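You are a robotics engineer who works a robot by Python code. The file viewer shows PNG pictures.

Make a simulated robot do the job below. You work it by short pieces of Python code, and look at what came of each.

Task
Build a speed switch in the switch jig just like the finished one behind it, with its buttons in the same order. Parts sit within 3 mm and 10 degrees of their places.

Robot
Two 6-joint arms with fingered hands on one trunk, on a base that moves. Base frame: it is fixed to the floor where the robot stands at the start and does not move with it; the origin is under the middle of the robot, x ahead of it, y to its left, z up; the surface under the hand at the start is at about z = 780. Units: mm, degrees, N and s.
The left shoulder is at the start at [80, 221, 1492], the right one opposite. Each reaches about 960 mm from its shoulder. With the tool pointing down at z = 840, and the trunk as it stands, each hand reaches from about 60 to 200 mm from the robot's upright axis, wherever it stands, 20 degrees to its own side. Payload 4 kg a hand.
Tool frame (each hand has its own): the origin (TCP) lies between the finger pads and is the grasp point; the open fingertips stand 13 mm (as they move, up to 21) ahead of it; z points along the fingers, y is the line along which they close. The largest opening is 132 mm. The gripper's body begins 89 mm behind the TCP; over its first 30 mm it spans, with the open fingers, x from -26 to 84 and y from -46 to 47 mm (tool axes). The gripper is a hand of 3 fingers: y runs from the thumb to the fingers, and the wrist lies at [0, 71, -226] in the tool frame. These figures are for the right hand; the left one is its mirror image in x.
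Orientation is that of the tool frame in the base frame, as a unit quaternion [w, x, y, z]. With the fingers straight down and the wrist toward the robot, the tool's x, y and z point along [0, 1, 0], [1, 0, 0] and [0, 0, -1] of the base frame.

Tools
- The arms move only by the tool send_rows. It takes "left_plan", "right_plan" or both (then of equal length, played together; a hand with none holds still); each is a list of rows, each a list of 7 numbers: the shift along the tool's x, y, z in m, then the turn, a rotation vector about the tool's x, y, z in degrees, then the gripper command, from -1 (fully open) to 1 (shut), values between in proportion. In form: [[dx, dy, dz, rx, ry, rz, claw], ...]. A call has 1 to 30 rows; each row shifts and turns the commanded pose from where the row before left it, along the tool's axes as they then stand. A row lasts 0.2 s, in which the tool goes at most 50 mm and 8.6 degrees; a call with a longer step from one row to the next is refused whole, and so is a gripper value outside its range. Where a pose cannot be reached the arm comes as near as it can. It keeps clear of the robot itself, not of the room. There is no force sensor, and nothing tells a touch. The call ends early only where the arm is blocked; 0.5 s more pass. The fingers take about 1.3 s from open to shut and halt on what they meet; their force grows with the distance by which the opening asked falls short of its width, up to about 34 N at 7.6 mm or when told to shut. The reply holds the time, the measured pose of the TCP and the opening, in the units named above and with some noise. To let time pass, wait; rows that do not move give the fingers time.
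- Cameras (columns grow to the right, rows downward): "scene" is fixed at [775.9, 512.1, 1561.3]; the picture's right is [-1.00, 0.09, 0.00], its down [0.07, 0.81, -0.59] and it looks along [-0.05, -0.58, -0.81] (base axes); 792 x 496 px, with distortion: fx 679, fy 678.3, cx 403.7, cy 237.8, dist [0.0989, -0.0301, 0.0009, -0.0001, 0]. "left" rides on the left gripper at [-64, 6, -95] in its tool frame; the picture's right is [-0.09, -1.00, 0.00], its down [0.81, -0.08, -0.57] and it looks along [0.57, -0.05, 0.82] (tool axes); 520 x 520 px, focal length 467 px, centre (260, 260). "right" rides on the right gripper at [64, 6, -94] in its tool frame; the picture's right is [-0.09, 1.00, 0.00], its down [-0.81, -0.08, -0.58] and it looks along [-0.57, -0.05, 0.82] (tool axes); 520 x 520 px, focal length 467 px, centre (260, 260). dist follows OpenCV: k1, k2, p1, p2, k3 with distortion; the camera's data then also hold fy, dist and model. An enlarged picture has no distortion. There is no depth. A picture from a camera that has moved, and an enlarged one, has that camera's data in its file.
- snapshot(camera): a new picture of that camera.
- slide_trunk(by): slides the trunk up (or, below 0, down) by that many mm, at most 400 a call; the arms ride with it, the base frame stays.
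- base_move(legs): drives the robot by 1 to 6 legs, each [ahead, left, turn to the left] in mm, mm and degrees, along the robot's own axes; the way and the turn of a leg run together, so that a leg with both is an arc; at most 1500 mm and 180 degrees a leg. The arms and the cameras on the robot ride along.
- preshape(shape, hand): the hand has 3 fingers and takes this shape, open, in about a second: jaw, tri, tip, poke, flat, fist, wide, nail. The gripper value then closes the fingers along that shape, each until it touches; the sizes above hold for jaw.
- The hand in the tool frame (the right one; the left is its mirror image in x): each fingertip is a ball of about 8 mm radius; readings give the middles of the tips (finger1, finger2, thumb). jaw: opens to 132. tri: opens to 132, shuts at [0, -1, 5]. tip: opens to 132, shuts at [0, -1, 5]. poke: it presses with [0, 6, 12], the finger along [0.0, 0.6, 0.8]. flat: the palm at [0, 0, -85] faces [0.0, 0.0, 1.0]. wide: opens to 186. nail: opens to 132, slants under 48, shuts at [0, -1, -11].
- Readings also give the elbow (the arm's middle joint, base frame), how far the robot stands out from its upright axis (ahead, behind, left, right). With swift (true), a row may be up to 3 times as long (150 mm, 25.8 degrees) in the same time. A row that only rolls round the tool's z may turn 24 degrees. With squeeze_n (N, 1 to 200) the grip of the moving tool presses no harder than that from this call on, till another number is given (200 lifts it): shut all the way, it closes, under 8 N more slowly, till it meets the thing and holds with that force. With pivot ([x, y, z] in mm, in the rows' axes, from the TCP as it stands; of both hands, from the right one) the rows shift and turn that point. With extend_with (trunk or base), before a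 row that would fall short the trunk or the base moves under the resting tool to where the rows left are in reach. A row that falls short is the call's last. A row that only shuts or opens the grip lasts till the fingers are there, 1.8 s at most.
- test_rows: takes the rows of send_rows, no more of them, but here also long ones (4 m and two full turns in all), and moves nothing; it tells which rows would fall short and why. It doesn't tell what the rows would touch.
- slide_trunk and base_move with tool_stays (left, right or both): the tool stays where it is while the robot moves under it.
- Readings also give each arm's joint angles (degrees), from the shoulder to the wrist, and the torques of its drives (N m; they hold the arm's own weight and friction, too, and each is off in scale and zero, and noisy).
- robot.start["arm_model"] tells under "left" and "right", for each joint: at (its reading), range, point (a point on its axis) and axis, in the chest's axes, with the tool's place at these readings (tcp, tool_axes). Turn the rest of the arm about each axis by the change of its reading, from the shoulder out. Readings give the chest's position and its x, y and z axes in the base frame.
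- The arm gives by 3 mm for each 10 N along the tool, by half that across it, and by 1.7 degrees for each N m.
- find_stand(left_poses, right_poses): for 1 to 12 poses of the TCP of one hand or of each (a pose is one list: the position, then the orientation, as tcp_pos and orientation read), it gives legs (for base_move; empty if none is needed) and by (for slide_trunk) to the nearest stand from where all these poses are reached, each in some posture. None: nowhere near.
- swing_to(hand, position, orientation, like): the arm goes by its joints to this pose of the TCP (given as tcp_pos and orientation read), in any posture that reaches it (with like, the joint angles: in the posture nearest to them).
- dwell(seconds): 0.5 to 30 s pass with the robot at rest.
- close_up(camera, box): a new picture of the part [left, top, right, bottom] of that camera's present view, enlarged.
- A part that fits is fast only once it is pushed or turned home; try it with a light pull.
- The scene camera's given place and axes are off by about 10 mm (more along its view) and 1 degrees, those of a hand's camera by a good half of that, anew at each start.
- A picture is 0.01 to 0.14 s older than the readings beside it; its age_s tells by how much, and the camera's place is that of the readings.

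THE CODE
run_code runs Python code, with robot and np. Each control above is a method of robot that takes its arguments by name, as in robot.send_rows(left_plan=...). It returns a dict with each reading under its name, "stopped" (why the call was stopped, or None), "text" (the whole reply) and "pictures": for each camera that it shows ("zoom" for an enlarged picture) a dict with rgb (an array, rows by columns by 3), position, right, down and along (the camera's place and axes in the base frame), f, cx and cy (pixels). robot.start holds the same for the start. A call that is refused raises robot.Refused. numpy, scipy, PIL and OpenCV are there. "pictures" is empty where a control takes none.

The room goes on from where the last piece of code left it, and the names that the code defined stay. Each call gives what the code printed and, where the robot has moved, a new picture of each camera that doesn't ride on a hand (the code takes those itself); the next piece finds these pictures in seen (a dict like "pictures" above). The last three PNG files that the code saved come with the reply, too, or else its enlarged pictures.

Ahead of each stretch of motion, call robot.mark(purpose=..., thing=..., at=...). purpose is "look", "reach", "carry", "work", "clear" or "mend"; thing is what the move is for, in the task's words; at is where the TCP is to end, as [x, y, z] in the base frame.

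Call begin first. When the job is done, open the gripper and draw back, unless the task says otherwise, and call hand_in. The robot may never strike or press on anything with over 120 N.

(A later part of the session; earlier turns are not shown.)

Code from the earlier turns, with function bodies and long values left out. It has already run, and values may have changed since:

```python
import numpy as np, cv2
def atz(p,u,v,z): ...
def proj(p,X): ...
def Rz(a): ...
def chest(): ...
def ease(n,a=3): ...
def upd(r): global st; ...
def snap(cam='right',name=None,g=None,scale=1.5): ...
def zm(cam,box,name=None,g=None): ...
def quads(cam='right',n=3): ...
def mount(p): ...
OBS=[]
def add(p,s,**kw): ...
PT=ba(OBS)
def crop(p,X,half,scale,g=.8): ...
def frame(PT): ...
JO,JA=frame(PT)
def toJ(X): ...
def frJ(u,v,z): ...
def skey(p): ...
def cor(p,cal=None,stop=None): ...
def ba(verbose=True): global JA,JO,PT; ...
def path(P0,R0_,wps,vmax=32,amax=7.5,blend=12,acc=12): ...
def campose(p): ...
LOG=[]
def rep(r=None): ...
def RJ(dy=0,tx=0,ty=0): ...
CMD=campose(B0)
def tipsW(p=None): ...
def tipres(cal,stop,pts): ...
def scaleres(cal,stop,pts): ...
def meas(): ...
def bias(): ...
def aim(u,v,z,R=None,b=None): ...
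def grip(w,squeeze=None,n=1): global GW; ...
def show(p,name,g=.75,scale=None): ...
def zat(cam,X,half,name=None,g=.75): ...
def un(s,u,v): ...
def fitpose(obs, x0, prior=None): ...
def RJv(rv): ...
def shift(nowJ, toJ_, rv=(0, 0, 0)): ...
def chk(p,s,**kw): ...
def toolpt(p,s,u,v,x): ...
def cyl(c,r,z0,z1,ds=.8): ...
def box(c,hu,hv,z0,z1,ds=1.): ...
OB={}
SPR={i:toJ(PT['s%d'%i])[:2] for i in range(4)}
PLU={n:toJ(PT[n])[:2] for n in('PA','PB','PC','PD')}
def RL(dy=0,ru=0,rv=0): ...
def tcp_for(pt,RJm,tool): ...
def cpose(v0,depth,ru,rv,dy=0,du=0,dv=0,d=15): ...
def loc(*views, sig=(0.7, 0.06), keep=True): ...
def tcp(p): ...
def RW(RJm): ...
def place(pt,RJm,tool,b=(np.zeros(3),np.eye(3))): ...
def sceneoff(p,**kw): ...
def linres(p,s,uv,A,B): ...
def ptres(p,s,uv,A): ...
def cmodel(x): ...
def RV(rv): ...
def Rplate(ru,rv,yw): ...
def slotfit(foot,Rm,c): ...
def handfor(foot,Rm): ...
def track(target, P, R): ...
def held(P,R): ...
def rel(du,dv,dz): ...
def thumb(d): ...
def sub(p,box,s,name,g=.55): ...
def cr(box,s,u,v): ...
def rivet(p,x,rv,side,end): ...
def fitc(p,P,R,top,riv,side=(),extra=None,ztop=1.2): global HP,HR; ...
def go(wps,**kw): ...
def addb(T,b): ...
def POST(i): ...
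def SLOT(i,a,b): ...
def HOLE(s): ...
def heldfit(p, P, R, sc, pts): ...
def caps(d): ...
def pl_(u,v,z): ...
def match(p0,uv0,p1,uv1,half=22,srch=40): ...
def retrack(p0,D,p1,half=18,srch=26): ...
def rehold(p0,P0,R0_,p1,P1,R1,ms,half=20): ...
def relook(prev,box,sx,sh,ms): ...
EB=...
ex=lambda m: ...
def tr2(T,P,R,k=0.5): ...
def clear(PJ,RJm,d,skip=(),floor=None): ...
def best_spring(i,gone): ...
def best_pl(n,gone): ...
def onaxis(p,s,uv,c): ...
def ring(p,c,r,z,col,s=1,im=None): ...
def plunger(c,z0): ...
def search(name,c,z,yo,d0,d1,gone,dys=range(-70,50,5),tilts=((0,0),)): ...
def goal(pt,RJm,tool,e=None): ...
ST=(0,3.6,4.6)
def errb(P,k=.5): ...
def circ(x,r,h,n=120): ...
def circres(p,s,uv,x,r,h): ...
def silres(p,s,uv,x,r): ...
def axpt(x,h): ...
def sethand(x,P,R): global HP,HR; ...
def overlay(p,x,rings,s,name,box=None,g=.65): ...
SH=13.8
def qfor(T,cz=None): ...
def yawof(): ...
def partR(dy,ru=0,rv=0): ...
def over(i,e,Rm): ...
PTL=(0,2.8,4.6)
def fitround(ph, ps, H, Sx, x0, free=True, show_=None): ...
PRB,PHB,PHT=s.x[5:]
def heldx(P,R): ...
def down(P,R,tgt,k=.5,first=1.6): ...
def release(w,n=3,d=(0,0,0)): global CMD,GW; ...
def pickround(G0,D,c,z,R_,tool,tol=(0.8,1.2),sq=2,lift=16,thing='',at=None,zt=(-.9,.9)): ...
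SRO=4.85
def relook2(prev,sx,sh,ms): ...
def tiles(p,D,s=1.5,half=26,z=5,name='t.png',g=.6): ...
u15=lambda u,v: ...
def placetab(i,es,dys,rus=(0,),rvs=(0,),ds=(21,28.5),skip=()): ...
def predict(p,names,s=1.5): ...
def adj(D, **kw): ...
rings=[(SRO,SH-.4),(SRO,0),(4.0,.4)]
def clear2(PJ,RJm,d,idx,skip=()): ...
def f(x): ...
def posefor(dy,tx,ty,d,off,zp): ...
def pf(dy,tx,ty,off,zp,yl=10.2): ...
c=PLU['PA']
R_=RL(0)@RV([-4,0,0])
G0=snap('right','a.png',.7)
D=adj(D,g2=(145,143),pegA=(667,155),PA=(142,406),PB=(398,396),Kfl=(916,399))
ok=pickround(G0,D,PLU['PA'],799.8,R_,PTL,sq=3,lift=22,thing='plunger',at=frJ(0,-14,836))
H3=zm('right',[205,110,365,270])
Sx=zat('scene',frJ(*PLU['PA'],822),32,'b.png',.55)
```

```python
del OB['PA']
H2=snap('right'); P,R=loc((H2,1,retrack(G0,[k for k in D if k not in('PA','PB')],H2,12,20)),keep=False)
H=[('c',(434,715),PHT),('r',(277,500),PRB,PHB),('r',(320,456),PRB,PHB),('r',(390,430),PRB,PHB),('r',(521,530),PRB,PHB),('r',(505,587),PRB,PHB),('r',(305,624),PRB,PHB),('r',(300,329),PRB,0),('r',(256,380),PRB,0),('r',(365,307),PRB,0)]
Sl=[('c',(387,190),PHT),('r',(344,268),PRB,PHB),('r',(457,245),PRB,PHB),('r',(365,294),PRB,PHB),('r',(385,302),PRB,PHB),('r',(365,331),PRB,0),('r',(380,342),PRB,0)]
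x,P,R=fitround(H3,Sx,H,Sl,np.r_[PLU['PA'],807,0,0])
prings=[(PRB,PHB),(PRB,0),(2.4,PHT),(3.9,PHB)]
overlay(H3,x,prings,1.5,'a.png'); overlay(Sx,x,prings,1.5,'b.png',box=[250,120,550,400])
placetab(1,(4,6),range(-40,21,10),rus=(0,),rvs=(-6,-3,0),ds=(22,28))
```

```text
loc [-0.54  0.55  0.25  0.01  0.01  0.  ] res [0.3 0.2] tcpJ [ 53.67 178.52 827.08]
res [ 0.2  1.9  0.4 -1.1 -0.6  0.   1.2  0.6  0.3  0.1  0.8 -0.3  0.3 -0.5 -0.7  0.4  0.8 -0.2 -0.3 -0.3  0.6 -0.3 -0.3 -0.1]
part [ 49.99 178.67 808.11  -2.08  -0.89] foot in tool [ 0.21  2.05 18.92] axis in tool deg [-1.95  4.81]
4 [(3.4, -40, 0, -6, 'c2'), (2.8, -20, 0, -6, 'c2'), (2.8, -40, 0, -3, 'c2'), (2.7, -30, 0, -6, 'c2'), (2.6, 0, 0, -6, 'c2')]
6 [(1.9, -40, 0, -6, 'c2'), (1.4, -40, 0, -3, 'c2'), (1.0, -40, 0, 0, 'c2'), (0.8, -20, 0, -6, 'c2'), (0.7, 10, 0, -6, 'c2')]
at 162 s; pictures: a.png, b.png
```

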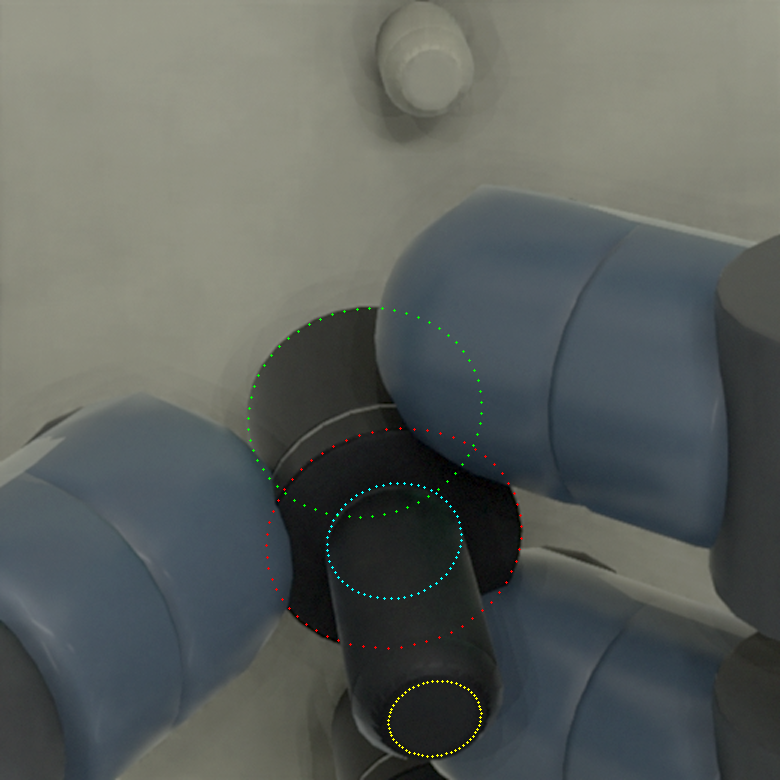

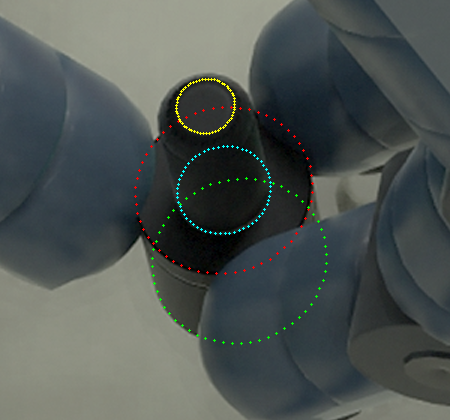

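```python
Rm=partR(-12,0,-5)
placetab(1,(4,),[-12],rus=(0,),rvs=(-5,),ds=(22,28))
T=addb(handfor(over(1,-4,Rm),Rm),-EB); T2=addb(handfor(over(1,-24,Rm),Rm),-EB)
robot.mark(purpose='carry',thing='plunger',at=[float(x) for x in handfor(over(1,4,Rm),Rm)[0]])
go([rel(-2,-6,20),(frJ(28,115,873),CMD[1]),(frJ(3,18,875),T[1]),T2,T],extra=1)
I0=snap('right','a.png',.7); Is=zat('scene',frJ(0,-14,830),32,'b.png',.55)
Dj=predict(I0,['Jnr','Jfr','Jnl','Jfl',HOLE(-1),HOLE(1),'Kfr']); tiles(I0,Dj); print(list(Dj))
```

```text
4 [(2.2, -12, 0, -5, 'c2')]
t 164.9 tcpJ [  1.07 -15.65 843.7 ] err [ 1.79 -1.12 -1.49] [-0.31  0.24  0.01] w 5.0 tips [[11.6, 10.7, 6.1], [-11.8, 11.2, 5.3], [0.6, -11.2, 4.4]] q [-11.5, -6.4, 0.0, 95.2, -32.7, -63.9, -118.6] chest z 1492.0
['Jnl', 'Jfl', (np.float64(-0.6779999999999999), np.float64(-62.35), 827.7), (np.float64(0.07800000000000001), np.float64(63.65), 827.7), 'Kfr']
at 165 s; pictures: scene, a.png, b.png, t.png
```

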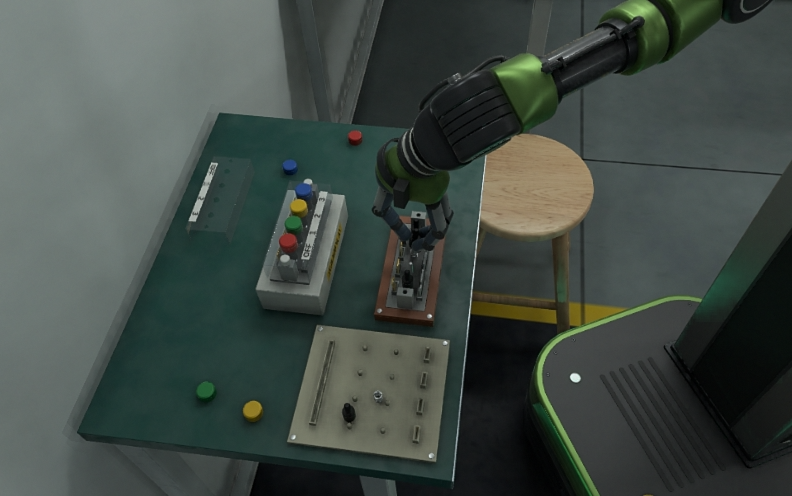

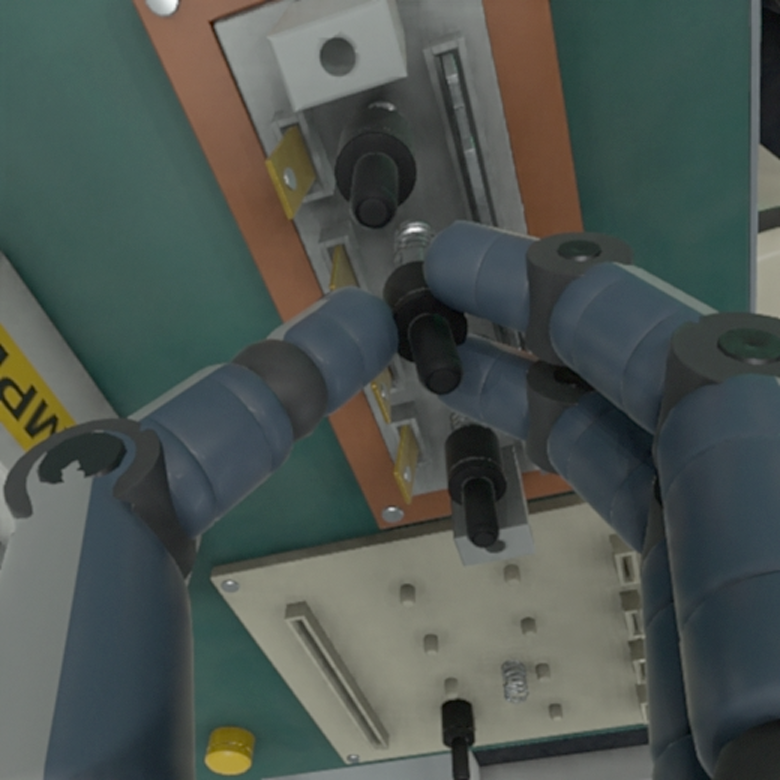

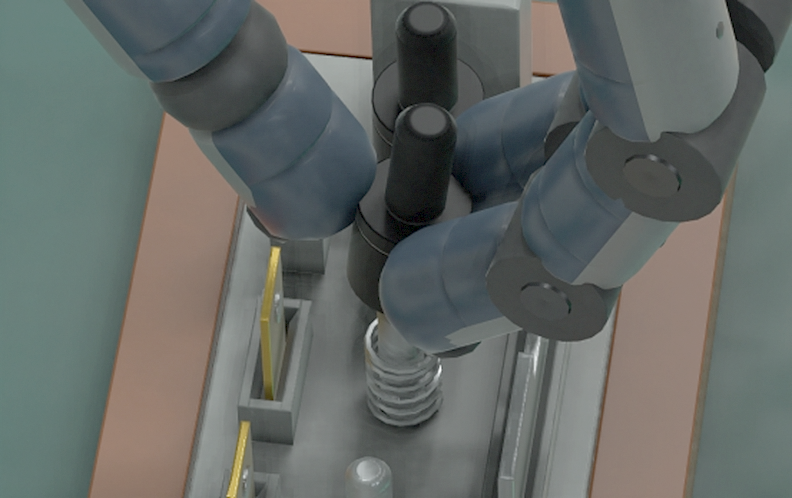

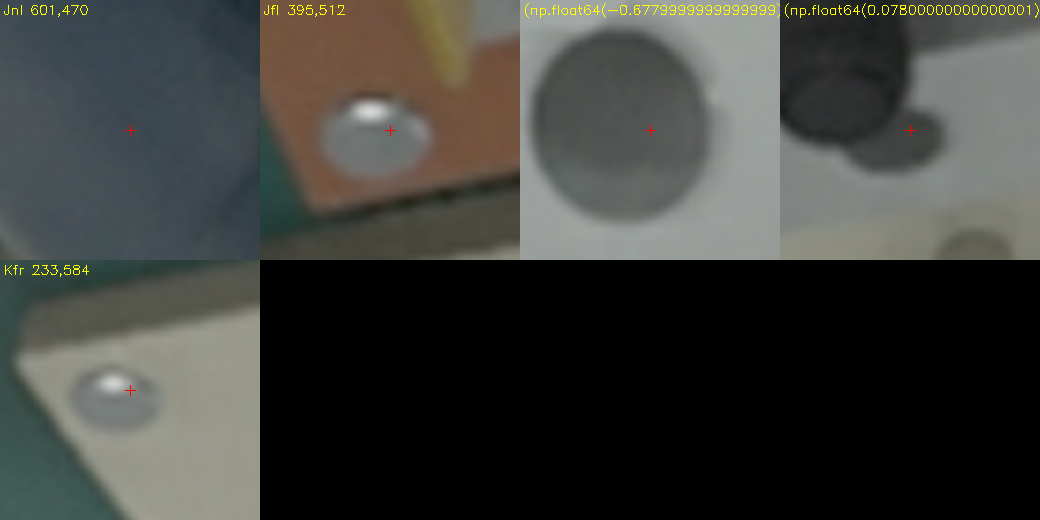

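```python
Dj=adj(Dj,Jfl=(375,138),k2=(621,125),k3=(895,139),Kfr=(115,401))
P,R=loc((I0,1.5,Dj))
print('p2 scene',toJ(atz(cor(Is),370,468,821.1)),POST(2))
Sp=zat('scene',frJ(0,40,820),40,'c.png',.55)
for X in (POST(2),HOLE(1),toJ(PT['Jfl']),toJ(PT['Jnl'])): print(np.round(X,2),proj(cor(Sp),frJ(*X)))
H3=zm('right',[205,110,365,270]); x=heldx(P,R); print(x)
overlay(H3,x,prings,1.5,'a.png'); overlay(Is,x,prings,1.5,'b.png',box=[250,60,550,440])
```

```text
loc [-0.56  0.65 -0.77 -0.01  0.02  0.01] res [0.2 0.3 0.1 0.6] tcpJ [  0.66 -15.76 843.58]
p2 scene [ -0.32  14.13 821.1 ] (np.float64(-0.21599999999999997), np.float64(14.65), 821.1)
[ -0.22  14.65 821.1 ] [[418.88 115.94]]
[  0.08  63.65 827.7 ] [[372.8  348.88]]
[ 33.13  77.   796.13] [[163.59 500.23]]
[-32.97  77.06 795.93] [[571.32 546.87]]
[ -1.17 -14.67 824.67  -0.28  -4.95]
at 165 s; pictures: c.png, a.png, b.png
```

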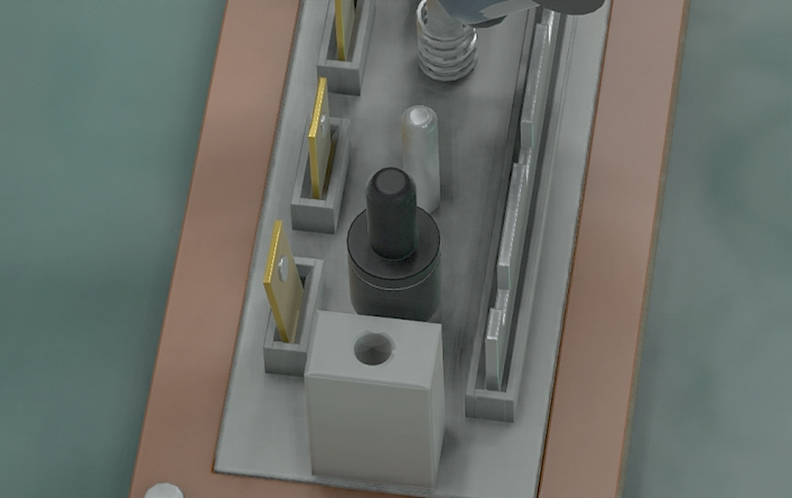

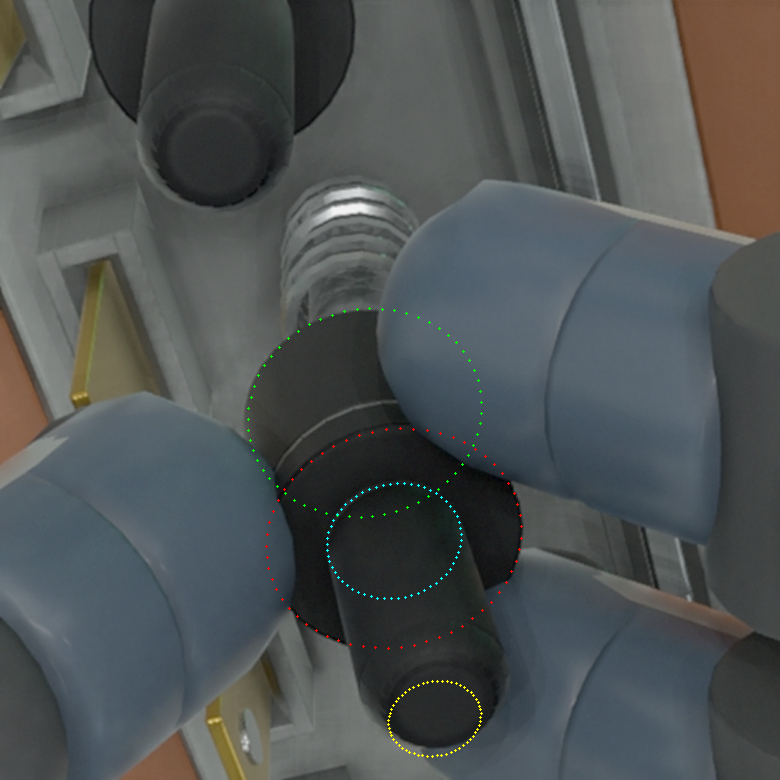

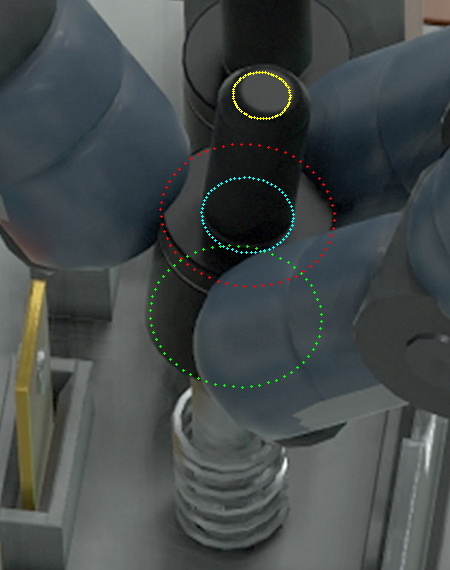

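```python
H=[('c',(445,706),PHT),('r',(280,495),PRB,PHB),('r',(325,451),PRB,PHB),('r',(395,425),PRB,PHB),('r',(524,525),PRB,PHB),('r',(510,579),PRB,PHB),('r',(305,621),PRB,PHB),('r',(300,329),PRB,0),('r',(254,380),PRB,0),('r',(365,309),PRB,0)]
Sl=[('c',(428,120),PHT),('r',(357,205),PRB,PHB),('r',(472,205),PRB,PHB),('r',(372,232),PRB,PHB),('r',(390,243),PRB,PHB),('r',(348,270),PRB,0),('r',(360,298),PRB,0),('r',(378,313),PRB,0)]
x,P,R=fitround(H3,Is,H,Sl,heldx(P,R))
overlay(H3,x,prings,1.5,'a.png'); overlay(Is,x,prings,1.5,'b.png',box=[250,60,550,440])
foot,Rm=held(P,R); tg=over(1,4,Rm)+np.array([0,-.2,0]); print(tg,Rz(-JA)@(P-CMD[0]))
```

```text
res [-0.2  1.2  0.6 -1.5 -0.9  0.1  0.7  0.3  0.4  0.5  0.3  0.   0.6  0.3 -0.3  0.4 -0.1 -1.4 -0.5  1.3  0.4  0.4 -0.3  0.1 -0.2]
part [ -0.78 -14.36 824.9    0.91  -6.49] foot in tool [ 0.25  1.89 18.46] axis in tool deg [-0.46  6.07]
[  0.07 -13.49 817.13] [ 1.63 -0.82 -1.83]
at 165 s; pictures: a.png, b.png
```

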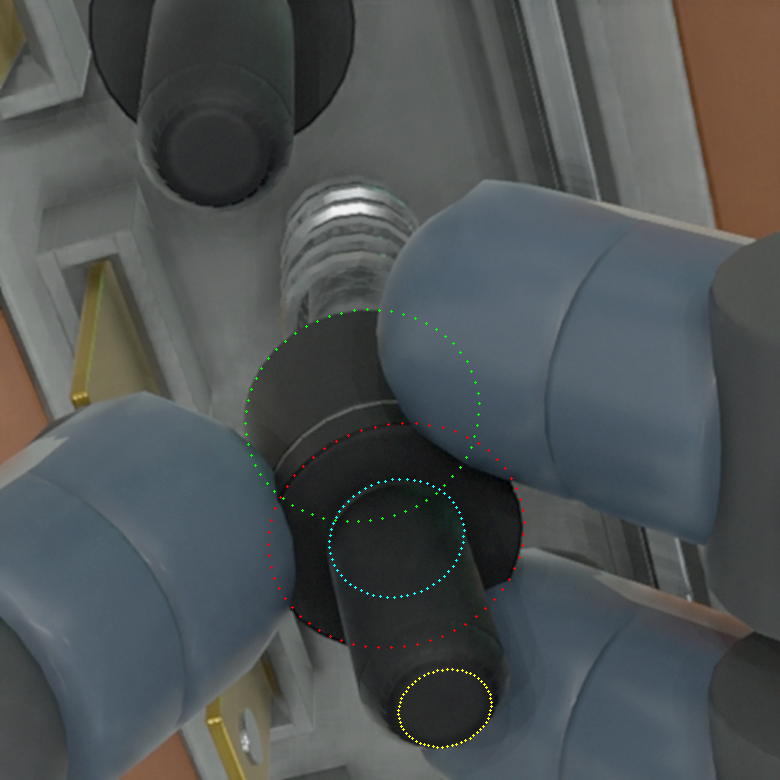

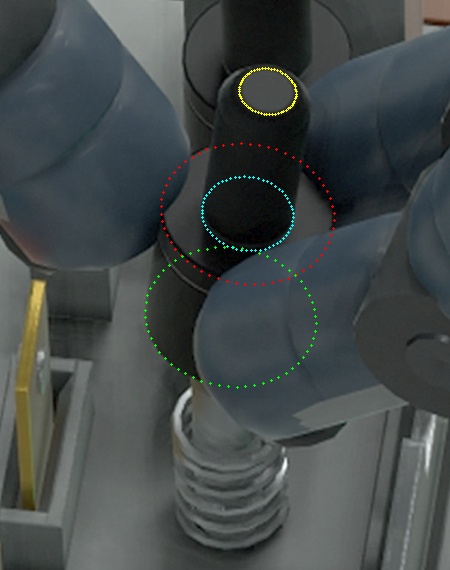

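```python
prev=(I0,Dj,Is,P,R)
down(P,R,tg+np.array([-.15,0,0]),k=.3)
prev2=relook2(prev,frJ(0,-14,830),32,[np.array([0,0,PHT])])
H3=zm('right',[205,110,365,270]); x=heldx(prev2[3],prev2[4])
overlay(H3,x,prings,1.5,'a.png'); overlay(prev2[2],x,prings,1.5,'b.png',box=[250,60,550,440])
```

```text
cmd [ 0.64  0.63 -7.96]
t 166.4 tcpJ [  0.33 -14.7  835.8 ] err [ 0.4  -0.79 -1.42] [-0.31  0.24  0.01] w 5.0 tips [[11.6, 10.7, 6.1], [-11.8, 11.2, 5.3], [0.6, -11.2, 4.4]] q [-11.5, -6.1, 0.0, 93.5, -33.1, -62.8, -117.8] chest z 1492.0
loc [-0.16  0.07 -0.66 -0.02  0.02  0.01] res [0.7 0.2 0.5 0.3] tcpJ [  1.51 -14.52 835.25]
slide [-0.09 -0.02  0.  ] res [ 0.1  0.  -0.1 -0.1  0. ] foot [ -0.19 -13.59 816.86]
at 166 s; pictures: scene, a.png, b.png
```

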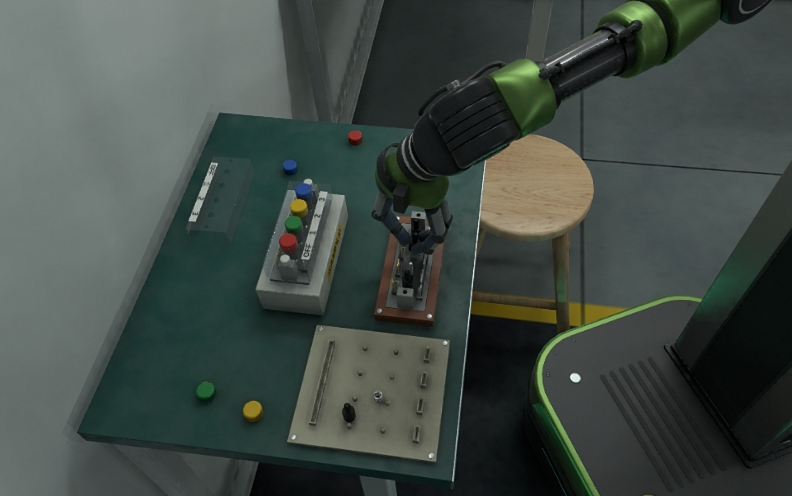

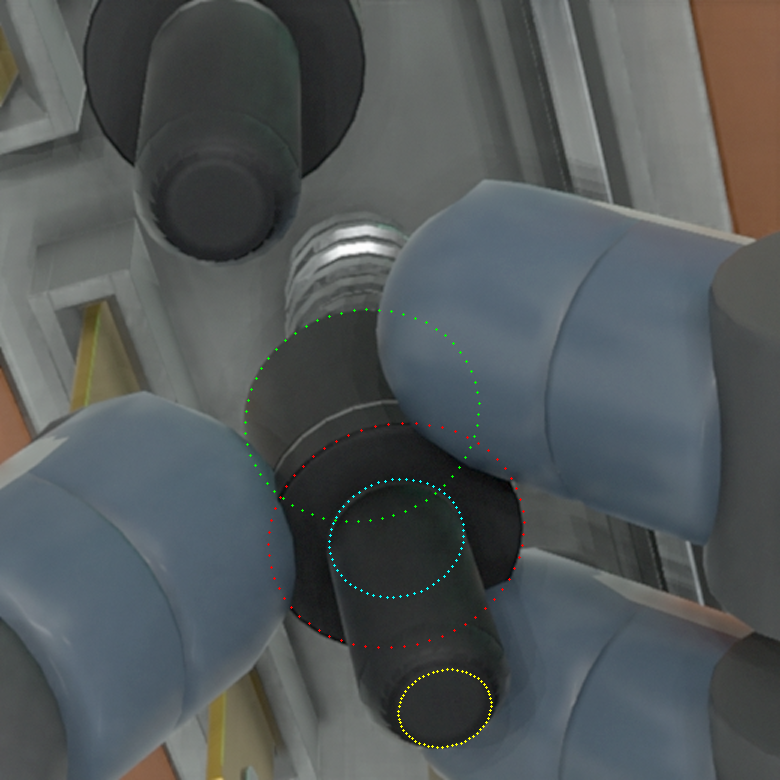

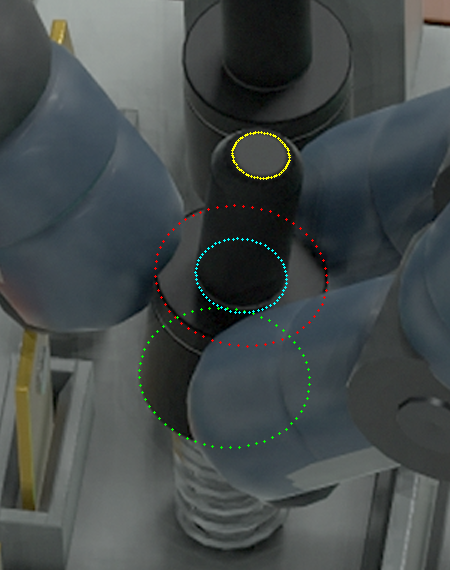

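```python
robot.mark(purpose='clear',thing='plunger',at=[float(x) for x in CMD[0]])
release(12)
A=snap('right','a.png',.7); S=zat('scene',frJ(0,-14,830),32,'b.png',.55)
print(proj(cor(S),frJ(POST(1)[0],POST(1)[1],843.2)))
OB['pl1']=OB['pl3']+np.array([0,-56,0])
for dy in (-30,-25,-20,-15,-10,0): print(search('s3',SPR[3],798,3.6,24.5,17,(),dys=[dy]))
```

```text
t 167.6 tcpJ [  0.04 -14.77 835.6 ] err [ 0.11 -0.86 -1.62] [-0.31  0.24  0.01] w 11.5 tips [[12.1, 15.2, 5.9], [-12.3, 13.8, 4.7], [-0.5, -14.5, 3.8]] q [-11.6, -6.1, 0.0, 93.5, -33.1, -62.8, -117.8] chest z 1492.0
[[396.51 193.16]]
[(2.4, -30, (0, 0), (15.4, 'PB'), (2.4, 'peg2_3'))]
[(3.5, -25, (0, 0), (16.3, 'PB'), (3.5, 'peg2_3'))]
[(3.9, -20, (0, 0), (17.2, 'PB'), (3.9, 'peg2_3'))]
[(2.8, -15, (0, 0), (17.4, 'PB'), (2.8, 'peg2_3'))]
[(1.7, -10, (0, 0), (15.7, 'PB'), (1.7, 'peg2_3'))]
[(-0.4, 0, (0, 0), (11.7, 'PB'), (-0.4, 'peg2_3'))]
at 168 s; pictures: scene, a.png, b.png
```

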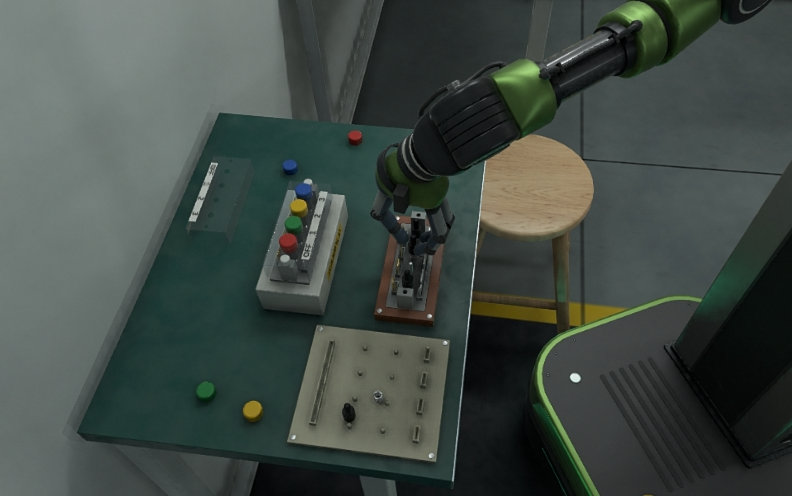

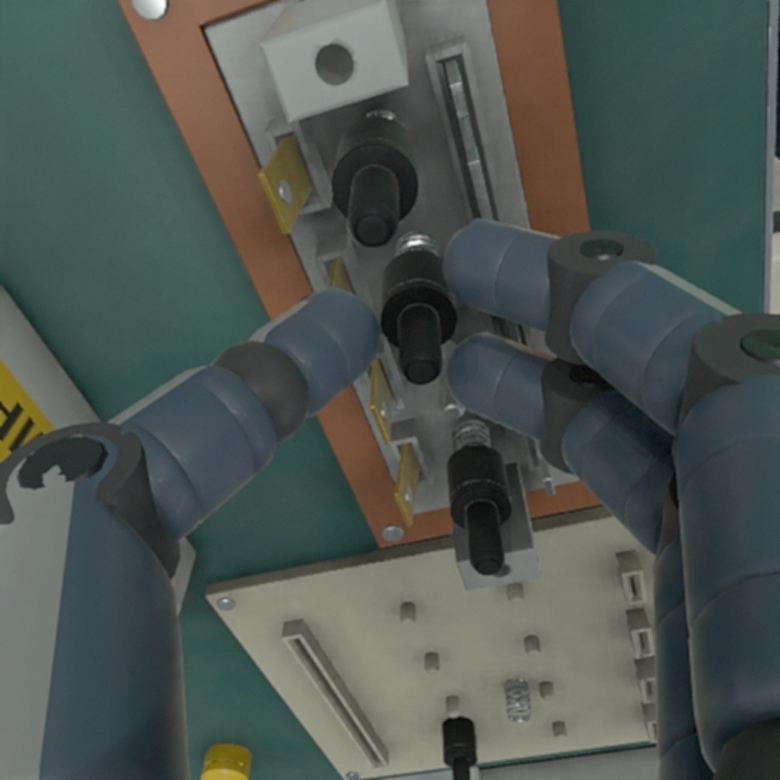

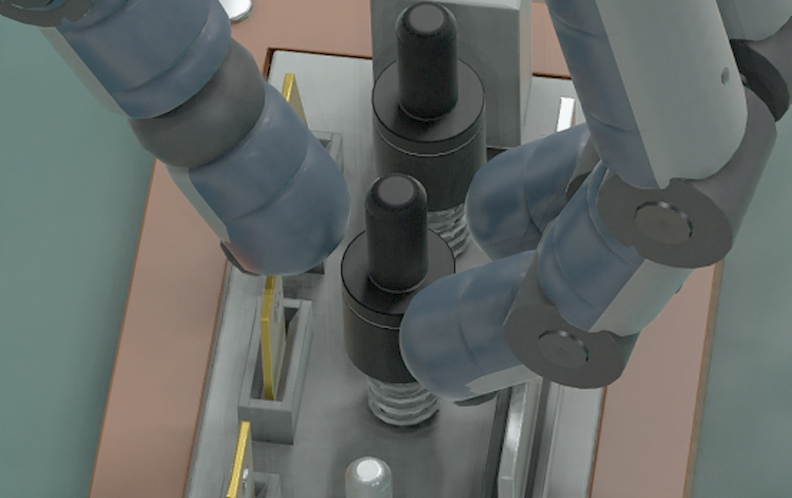

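```python
c=SPR[3]; R_=RL(-20)
robot.mark(purpose='reach',thing='spring',at=[float(x) for x in goal([*c,798],R_,ST)[0]])
go([rel(0,0,31),(frJ(2,30,877),RW(RL(-14))),(frJ(10,115,872),RW(R_)),goal([*c,842],R_,ST),goal([*c,824],R_,ST),goal([*c,811],R_,ST)],w=8,wspan=(.25,.7),extra=1)
G0=snap('right','a.png',.7)
D=predict(G0,['g0','g1','g2','g3','pegA','pegB','PB','s3','Jnl','Jfl','Knr','Kfr','Knl','Kfl']); print(list(D)); tiles(G0,D)
```

```text
t 170.4 tcpJ [ 16.59 190.3  813.1 ] err [-0.09 -0.67 -3.7 ] [-0.24  0.09 -0.17] w 7.5 tips [[12.0, 12.2, 5.1], [-12.4, 11.9, 5.1], [0.4, -13.5, 4.7]] q [-29.2, 28.1, 0.0, 44.6, -42.3, -69.3, -87.5] chest z 1492.8
['g0', 'g2', 'g3', 'pegA', 'pegB', 'PB', 's3', 'Kfl']
at 170 s; pictures: scene, a.png, t.png
```

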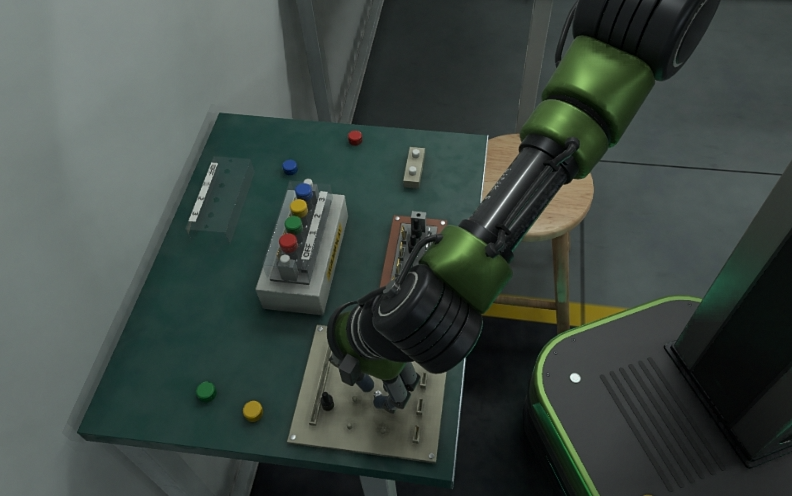

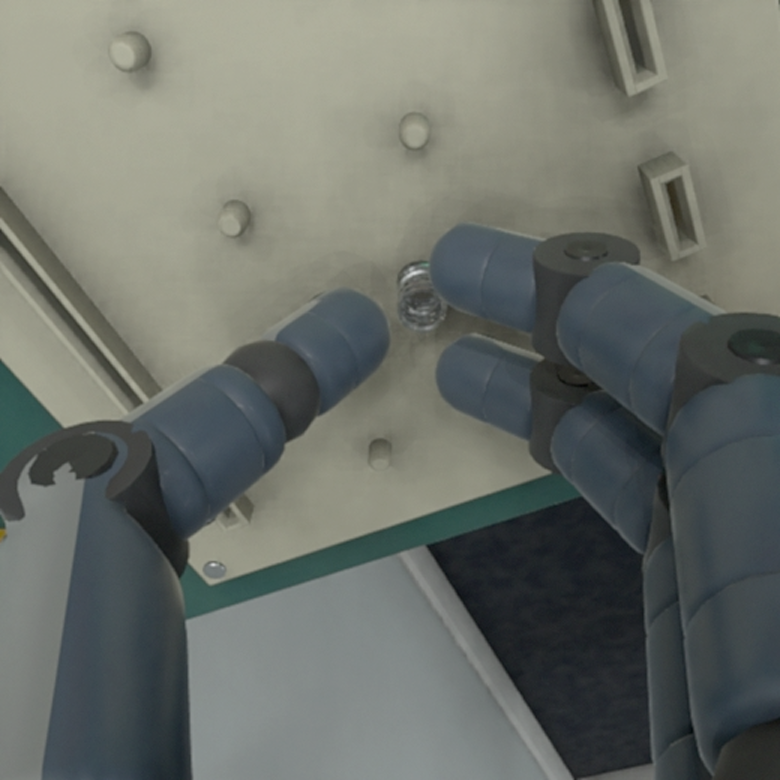

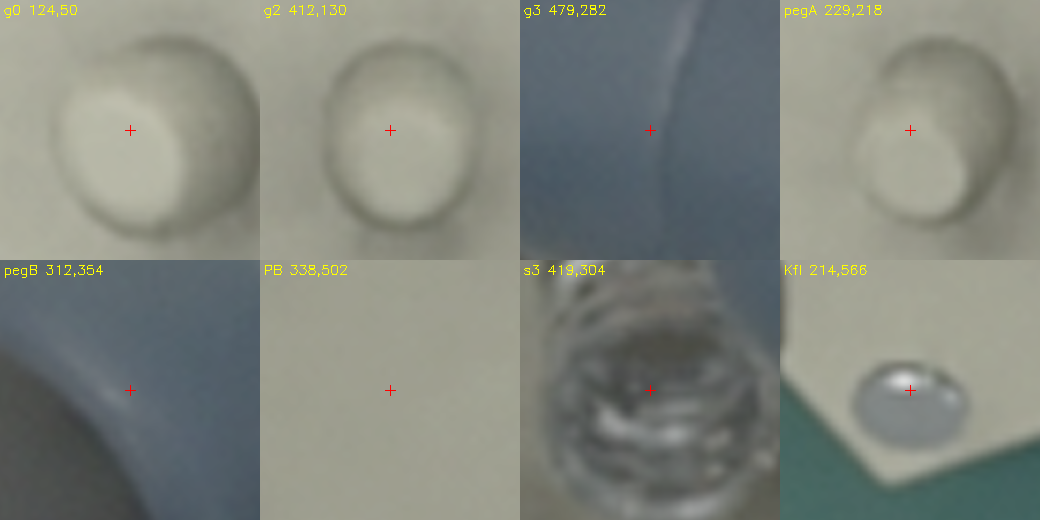

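```python
S=zat('scene',frJ(55,205,800),55,'b.png',.6)
S2=zat('scene',frJ(0,0,820),80,'c.png',.6)
print(LOG[-3:] if len(LOG) else None)
```

```text
[((array([746.3 , -18.44, 837.22]), array([[-0.43, -0.9 ,  0.02],
       [-0.9 ,  0.43,  0.05],
       [-0.05, -0.  , -1.  ]])), array([746.5, -19.3, 835.8]), array([[-0.43, -0.9 ,  0.02],
       [-0.9 ,  0.43,  0.04],
       [-0.05,  0.  , -1.  ]])), ((array([746.3 , -18.44, 837.22]), array([[-0.43, -0.9 ,  0.02],
       [-0.9 ,  0.43,  0.05],
       [-0.05, -0.  , -1.  ]])), array([746.2, -19.3, 835.6]), array([[-0.43, -0.9 ,  0.02],
       [-0.9 ,  0.43,  0.04],
       [-0.05,  0.  , -1.  ]])), ((array([810.84, 176.73, 816.8 ]), array([[-0.55, -0.83,  0.  ],
       [-0.83,  0.55,  0.  ],
       [-0.  ,  0.  , -1.  ]])), array([810.6, 176.1, 813.1]), array([[-0.56, -0.83, -0.  ],
       [-0.83,  0.56, -0.  ],
       [ 0.  ,  0.  , -1.  ]]))]
at 170 s; pictures: b.png, c.png
```

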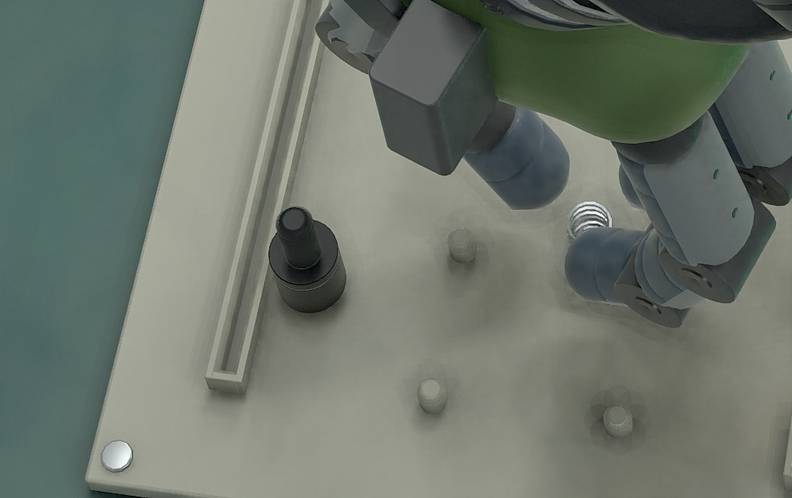

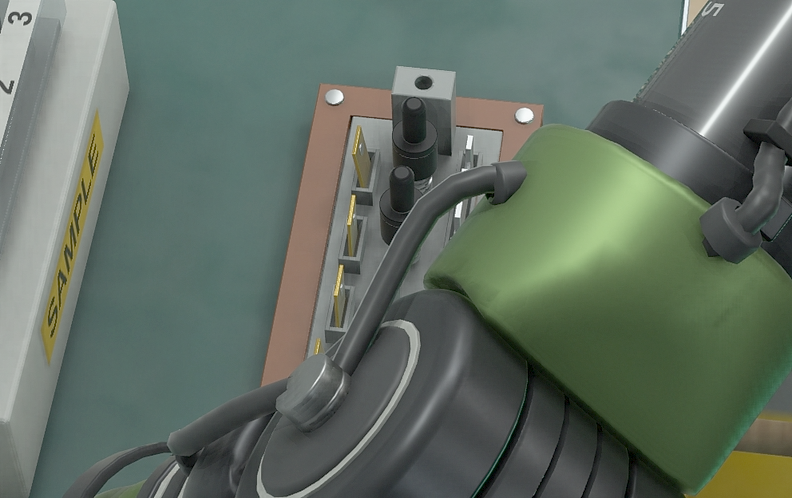

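```python
PBnew=toJ(atz(cor(S),293,218,818)); print('PB',PBnew)
PLU['PB']=PBnew[:2]; PT['PB']=frJ(*PBnew); OB['PB']=plunger(PLU['PB'],785.4)
for k in list(OBS.keys()) if isinstance(OBS,dict) else []: pass
D=adj(D,g0=(120,155),g2=(402,165),pegA=(912,165),Kfl=(911,408),s3=(655,420))
ok=pickround(G0,D,SPR[3],798.0,R_,ST,sq=1.5,lift=16,thing='spring',at=frJ(0,14,836),zt=(-.9,.8))
print(ok)
Hz=zm('right',[250,160,340,250]); show(Hz,'a.png',.55); Sz=zat('scene',frJ(*SPR[3],812),18,'b.png',.5)
```

```text
PB [ 74.51 207.99 818.  ]
loc [-0.36 -0.69 -1.   -0.    0.    0.  ] res [1.5 1.3 1.  0.1 0.7] tcpJ [ 16.54 190.92 813.11]
err [-0.14 -0.05 -3.69]
t 171.5 tcpJ [ 18.9  191.38 805.8 ] err [1.06 0.38 0.51] [-0.31  0.18 -0.17] w 7.5 tips [[12.0, 12.2, 5.1], [-12.4, 11.9, 5.1], [0.4, -13.5, 4.7]] q [-28.9, 29.7, 0.0, 40.2, -43.1, -67.1, -85.7] chest z 1492.8
loc [ 0.12  0.29  0.64  0.   -0.    0.01] res [0.2 0.1 0.7 0.7 0.4] tcpJ [ 19.2  191.17 804.41]
off in tool [0.42 0.61 1.81]
loc [-0.14  0.63 -0.81 -0.    0.02  0.01] res [0.2 0.1 0.4 0.2 1.2] tcpJ [ 18.94 191.49 802.8 ]
off in tool [0.65 0.26 0.2 ]
t 173.1 tcpJ [ 19.24 191.66 802.2 ] err [ 1.95  0.81 -1.74] [-0.24  0.09 -0.07] w 1.3 tips [[11.6, 8.2, 4.7], [-12.0, 9.1, 5.3], [0.4, -8.5, 3.9]] q [-29.0, 29.9, 0.0, 39.4, -43.2, -66.7, -85.2] chest z 1492.8
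t 174.2 tcpJ [ 20.89 191.24 819.5 ] err [ 3.59  0.38 -0.44] [-0.24  0.09 -0.07] w 1.8 tips [[11.6, 8.2, 4.7], [-12.0, 9.1, 5.3], [0.4, -8.5, 3.9]] q [-28.9, 27.9, 0.0, 45.8, -42.1, -69.8, -88.4] chest z 1492.8
True
at 174 s; pictures: scene, a.png, b.png
```

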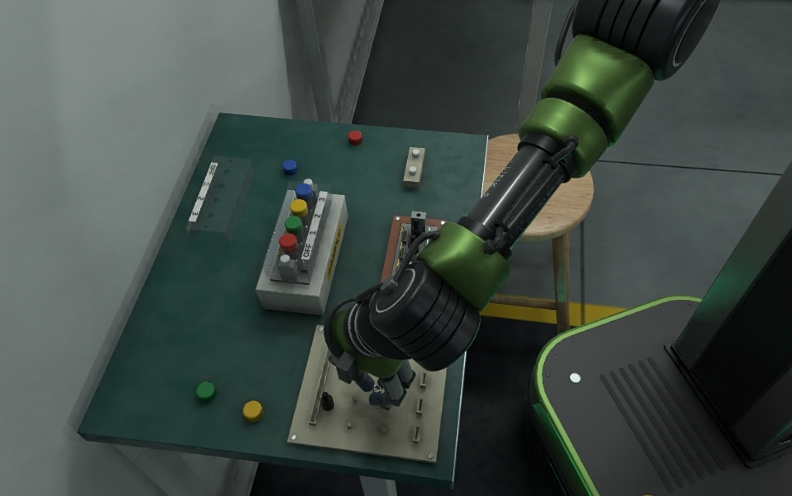

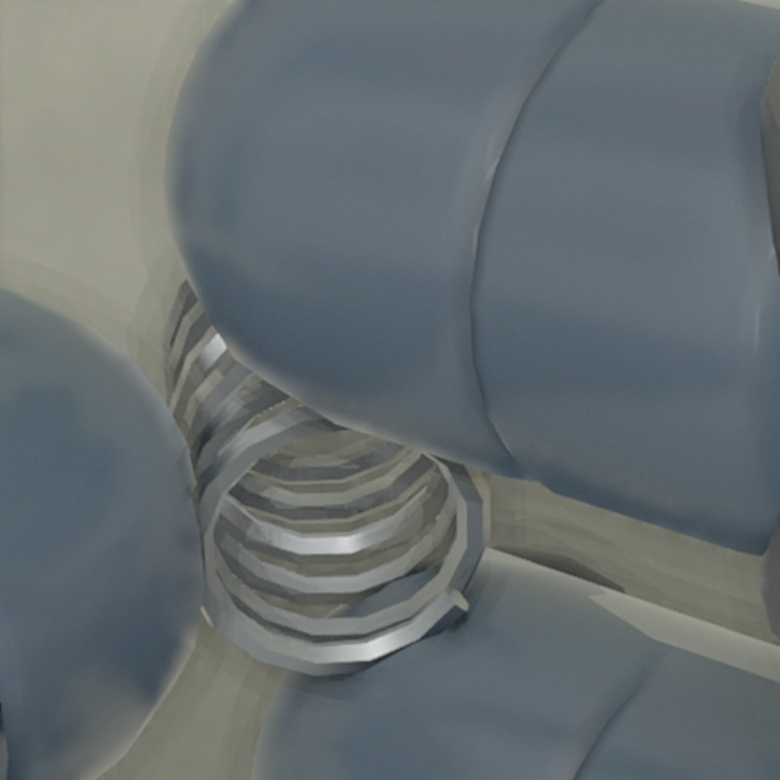

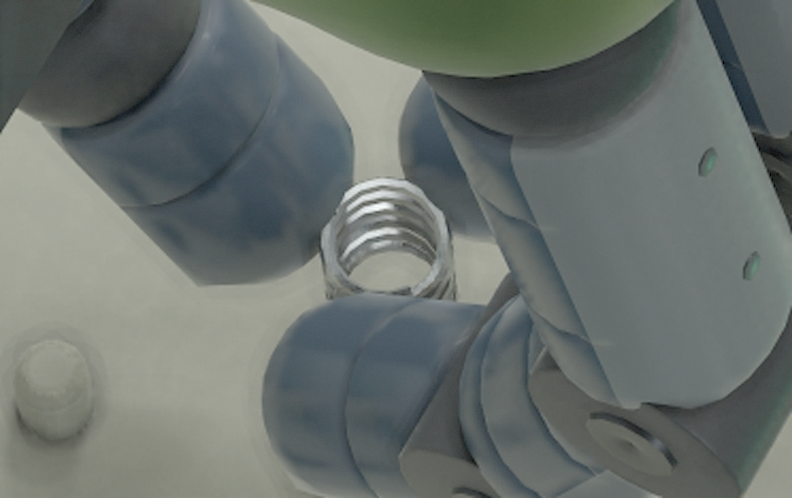

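```python
del OB['s3']
H2=snap('right'); P,R=loc((H2,1,retrack(G0,[k for k in D if k not in('s3',)],H2,12,20)),keep=False)
H=[('r',uv,SRO,SH-.4) for uv in [(203,540),(213,620),(265,662),(330,674),(420,643),(475,585),(492,520),(475,470),(240,447),(300,410)]]+[('s',(166,345),SRO),('r',(186,283),SRO,.4)]
Sl=[('r',uv,SRO,SH-.4) for uv in [(321,240),(345,192),(385,178),(425,192),(453,240)]]+[('r',uv,4.0,.4) for uv in[(355,268),(390,252),(425,262)]]
x,P,R=fitround(Hz,Sz,H,Sl,np.r_[SPR[3],801,0,0])
overlay(Hz,x,rings,1.5,'a.png'); overlay(Sz,x,rings,2,'b.png',box=[280,120,560,400])
placetab(2,(4,5.5),range(-40,26,5),rus=(0,),rvs=(-10,-5),ds=(17,23))
```

```text
loc [-0.96  1.3  -0.36  0.01  0.02  0.  ] res [0.2 0.4 0.1 0.4] tcpJ [ 19.27 190.84 817.71]
res [-4.6  0.6  1.8  1.5 -0.6 -0.9  0.5  0.6 -0.2  1.7 -0.4  0.7  1.   0.7  0.1 -0.9  1.8 -0.4 -0.1  0.4  0.7  1.2 -0.3 -0.3 -0.3]
part [ 15.97 192.49 802.39  -2.04  -2.24] foot in tool [ 0.63  3.62 15.09] axis in tool deg [-1.02  2.68]
4 [(0.6, 15, 0, -10, 'c3'), (0.6, 10, 0, -10, 'c3'), (0.5, 5, 0, -10, 'pl3'), (0.3, 20, 0, -10, 'pl1'), (-0.1, 25, 0, -10, 'pl1')]
5.5 [(-0.8, 15, 0, -10, 'c3'), (-0.8, 10, 0, -10, 'c3'), (-0.8, 5, 0, -10, 'c3'), (-0.8, 0, 0, -10, 'c3'), (-0.9, 25, 0, -10, 'c3')]
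at 174 s; pictures: a.png, b.png
```

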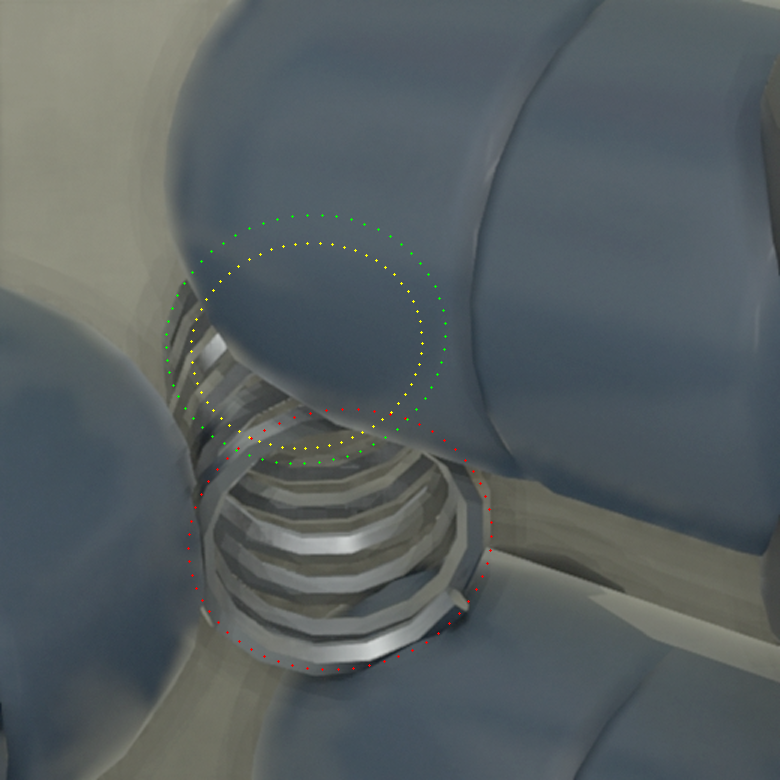

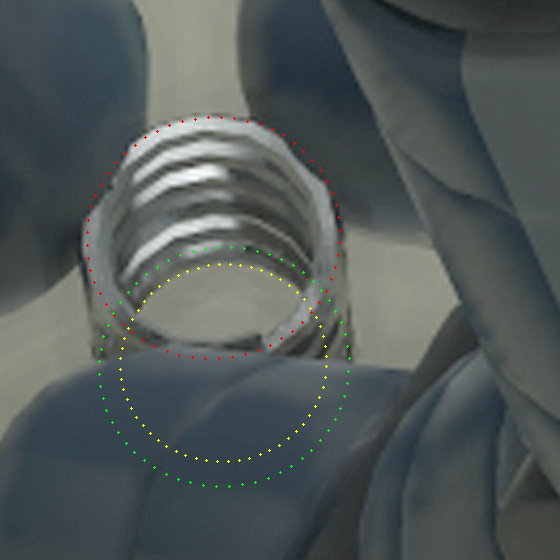

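```python
placetab(2,(4,5),range(0,16,3),rus=(0,),rvs=(-14,),ds=(17,23))
Rm=partR(7,0,-14)
T0_=handfor(over(2,4.3,Rm),Rm)
for h_ in (0,4,8,14,20,28): print(h_,clear(toJ(T0_[0])+[0,0,h_],Rz(-JA)@T0_[1],17,skip=('post2',)))
f0=np.array(POST(2))+[0,0,4]
T=addb(handfor(f0,Rm),-EB); T2=addb(handfor(f0+[0,0,26],Rm),-EB); print(qfor(T),toJ(T[0]))
robot.mark(purpose='carry',thing='spring',at=[float(x) for x in T0_[0]])
go([rel(0,-3,24),(frJ(10,125,872),RW(RL(-8)@RV([5,0,0]))),(frJ(2,40,876),T[1]),T2,T],extra=1)
I0=snap('right','a.png',.7); Is=zat('scene',frJ(0,14,826),24,'b.png',.55)
Dj=predict(I0,['Jnr','Jfr','Jnl','Jfl',HOLE(-1),HOLE(1),'Kfr','Knr','g0','g1','pegA']); tiles(I0,Dj); print(list(Dj))
```

```text
4 [(1.2, 12, 0, -14, 'pl1'), (1.2, 9, 0, -14, 'pl3'), (0.9, 15, 0, -14, 'pl1'), (0.8, 6, 0, -14, 'pl3'), (0.3, 3, 0, -14, 'pl3')]
5 [(0.9, 12, 0, -14, 'c3'), (0.8, 9, 0, -14, 'c3'), (0.7, 6, 0, -14, 'pl3'), (0.6, 15, 0, -14, 'bar'), (0.3, 3, 0, -14, 'pl3')]
0 (0.9, 'pl3', 4)
4 (1.4, 'pl3', 4)
8 (3.3, 'pl3', 4)
14 (4.2, 'pl3', 4)
20 (4.8, 'pl3', 4)
28 (9.0, 'pl1', 12)
[ -18.49   -8.54    0.     93.37  -41.96  -49.83 -122.38] [ -1.5   15.54 841.8 ]
t 177.0 tcpJ [ -2.71  15.64 842.8 ] err [-1.2  0.1  1. ] [-0.32  0.07  0.18] w 1.7 tips [[11.6, 8.2, 4.7], [-12.0, 9.1, 5.3], [0.4, -8.5, 3.9]] q [-18.9, -8.6, 0.0, 93.9, -41.6, -50.6, -122.9] chest z 1492.5
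['Jnl', 'Jfl', (np.float64(0.07800000000000001), np.float64(63.65), 827.7), 'Kfr', 'Knr', 'g0', 'g1', 'pegA']
at 177 s; pictures: scene, a.png, b.png, t.png
```

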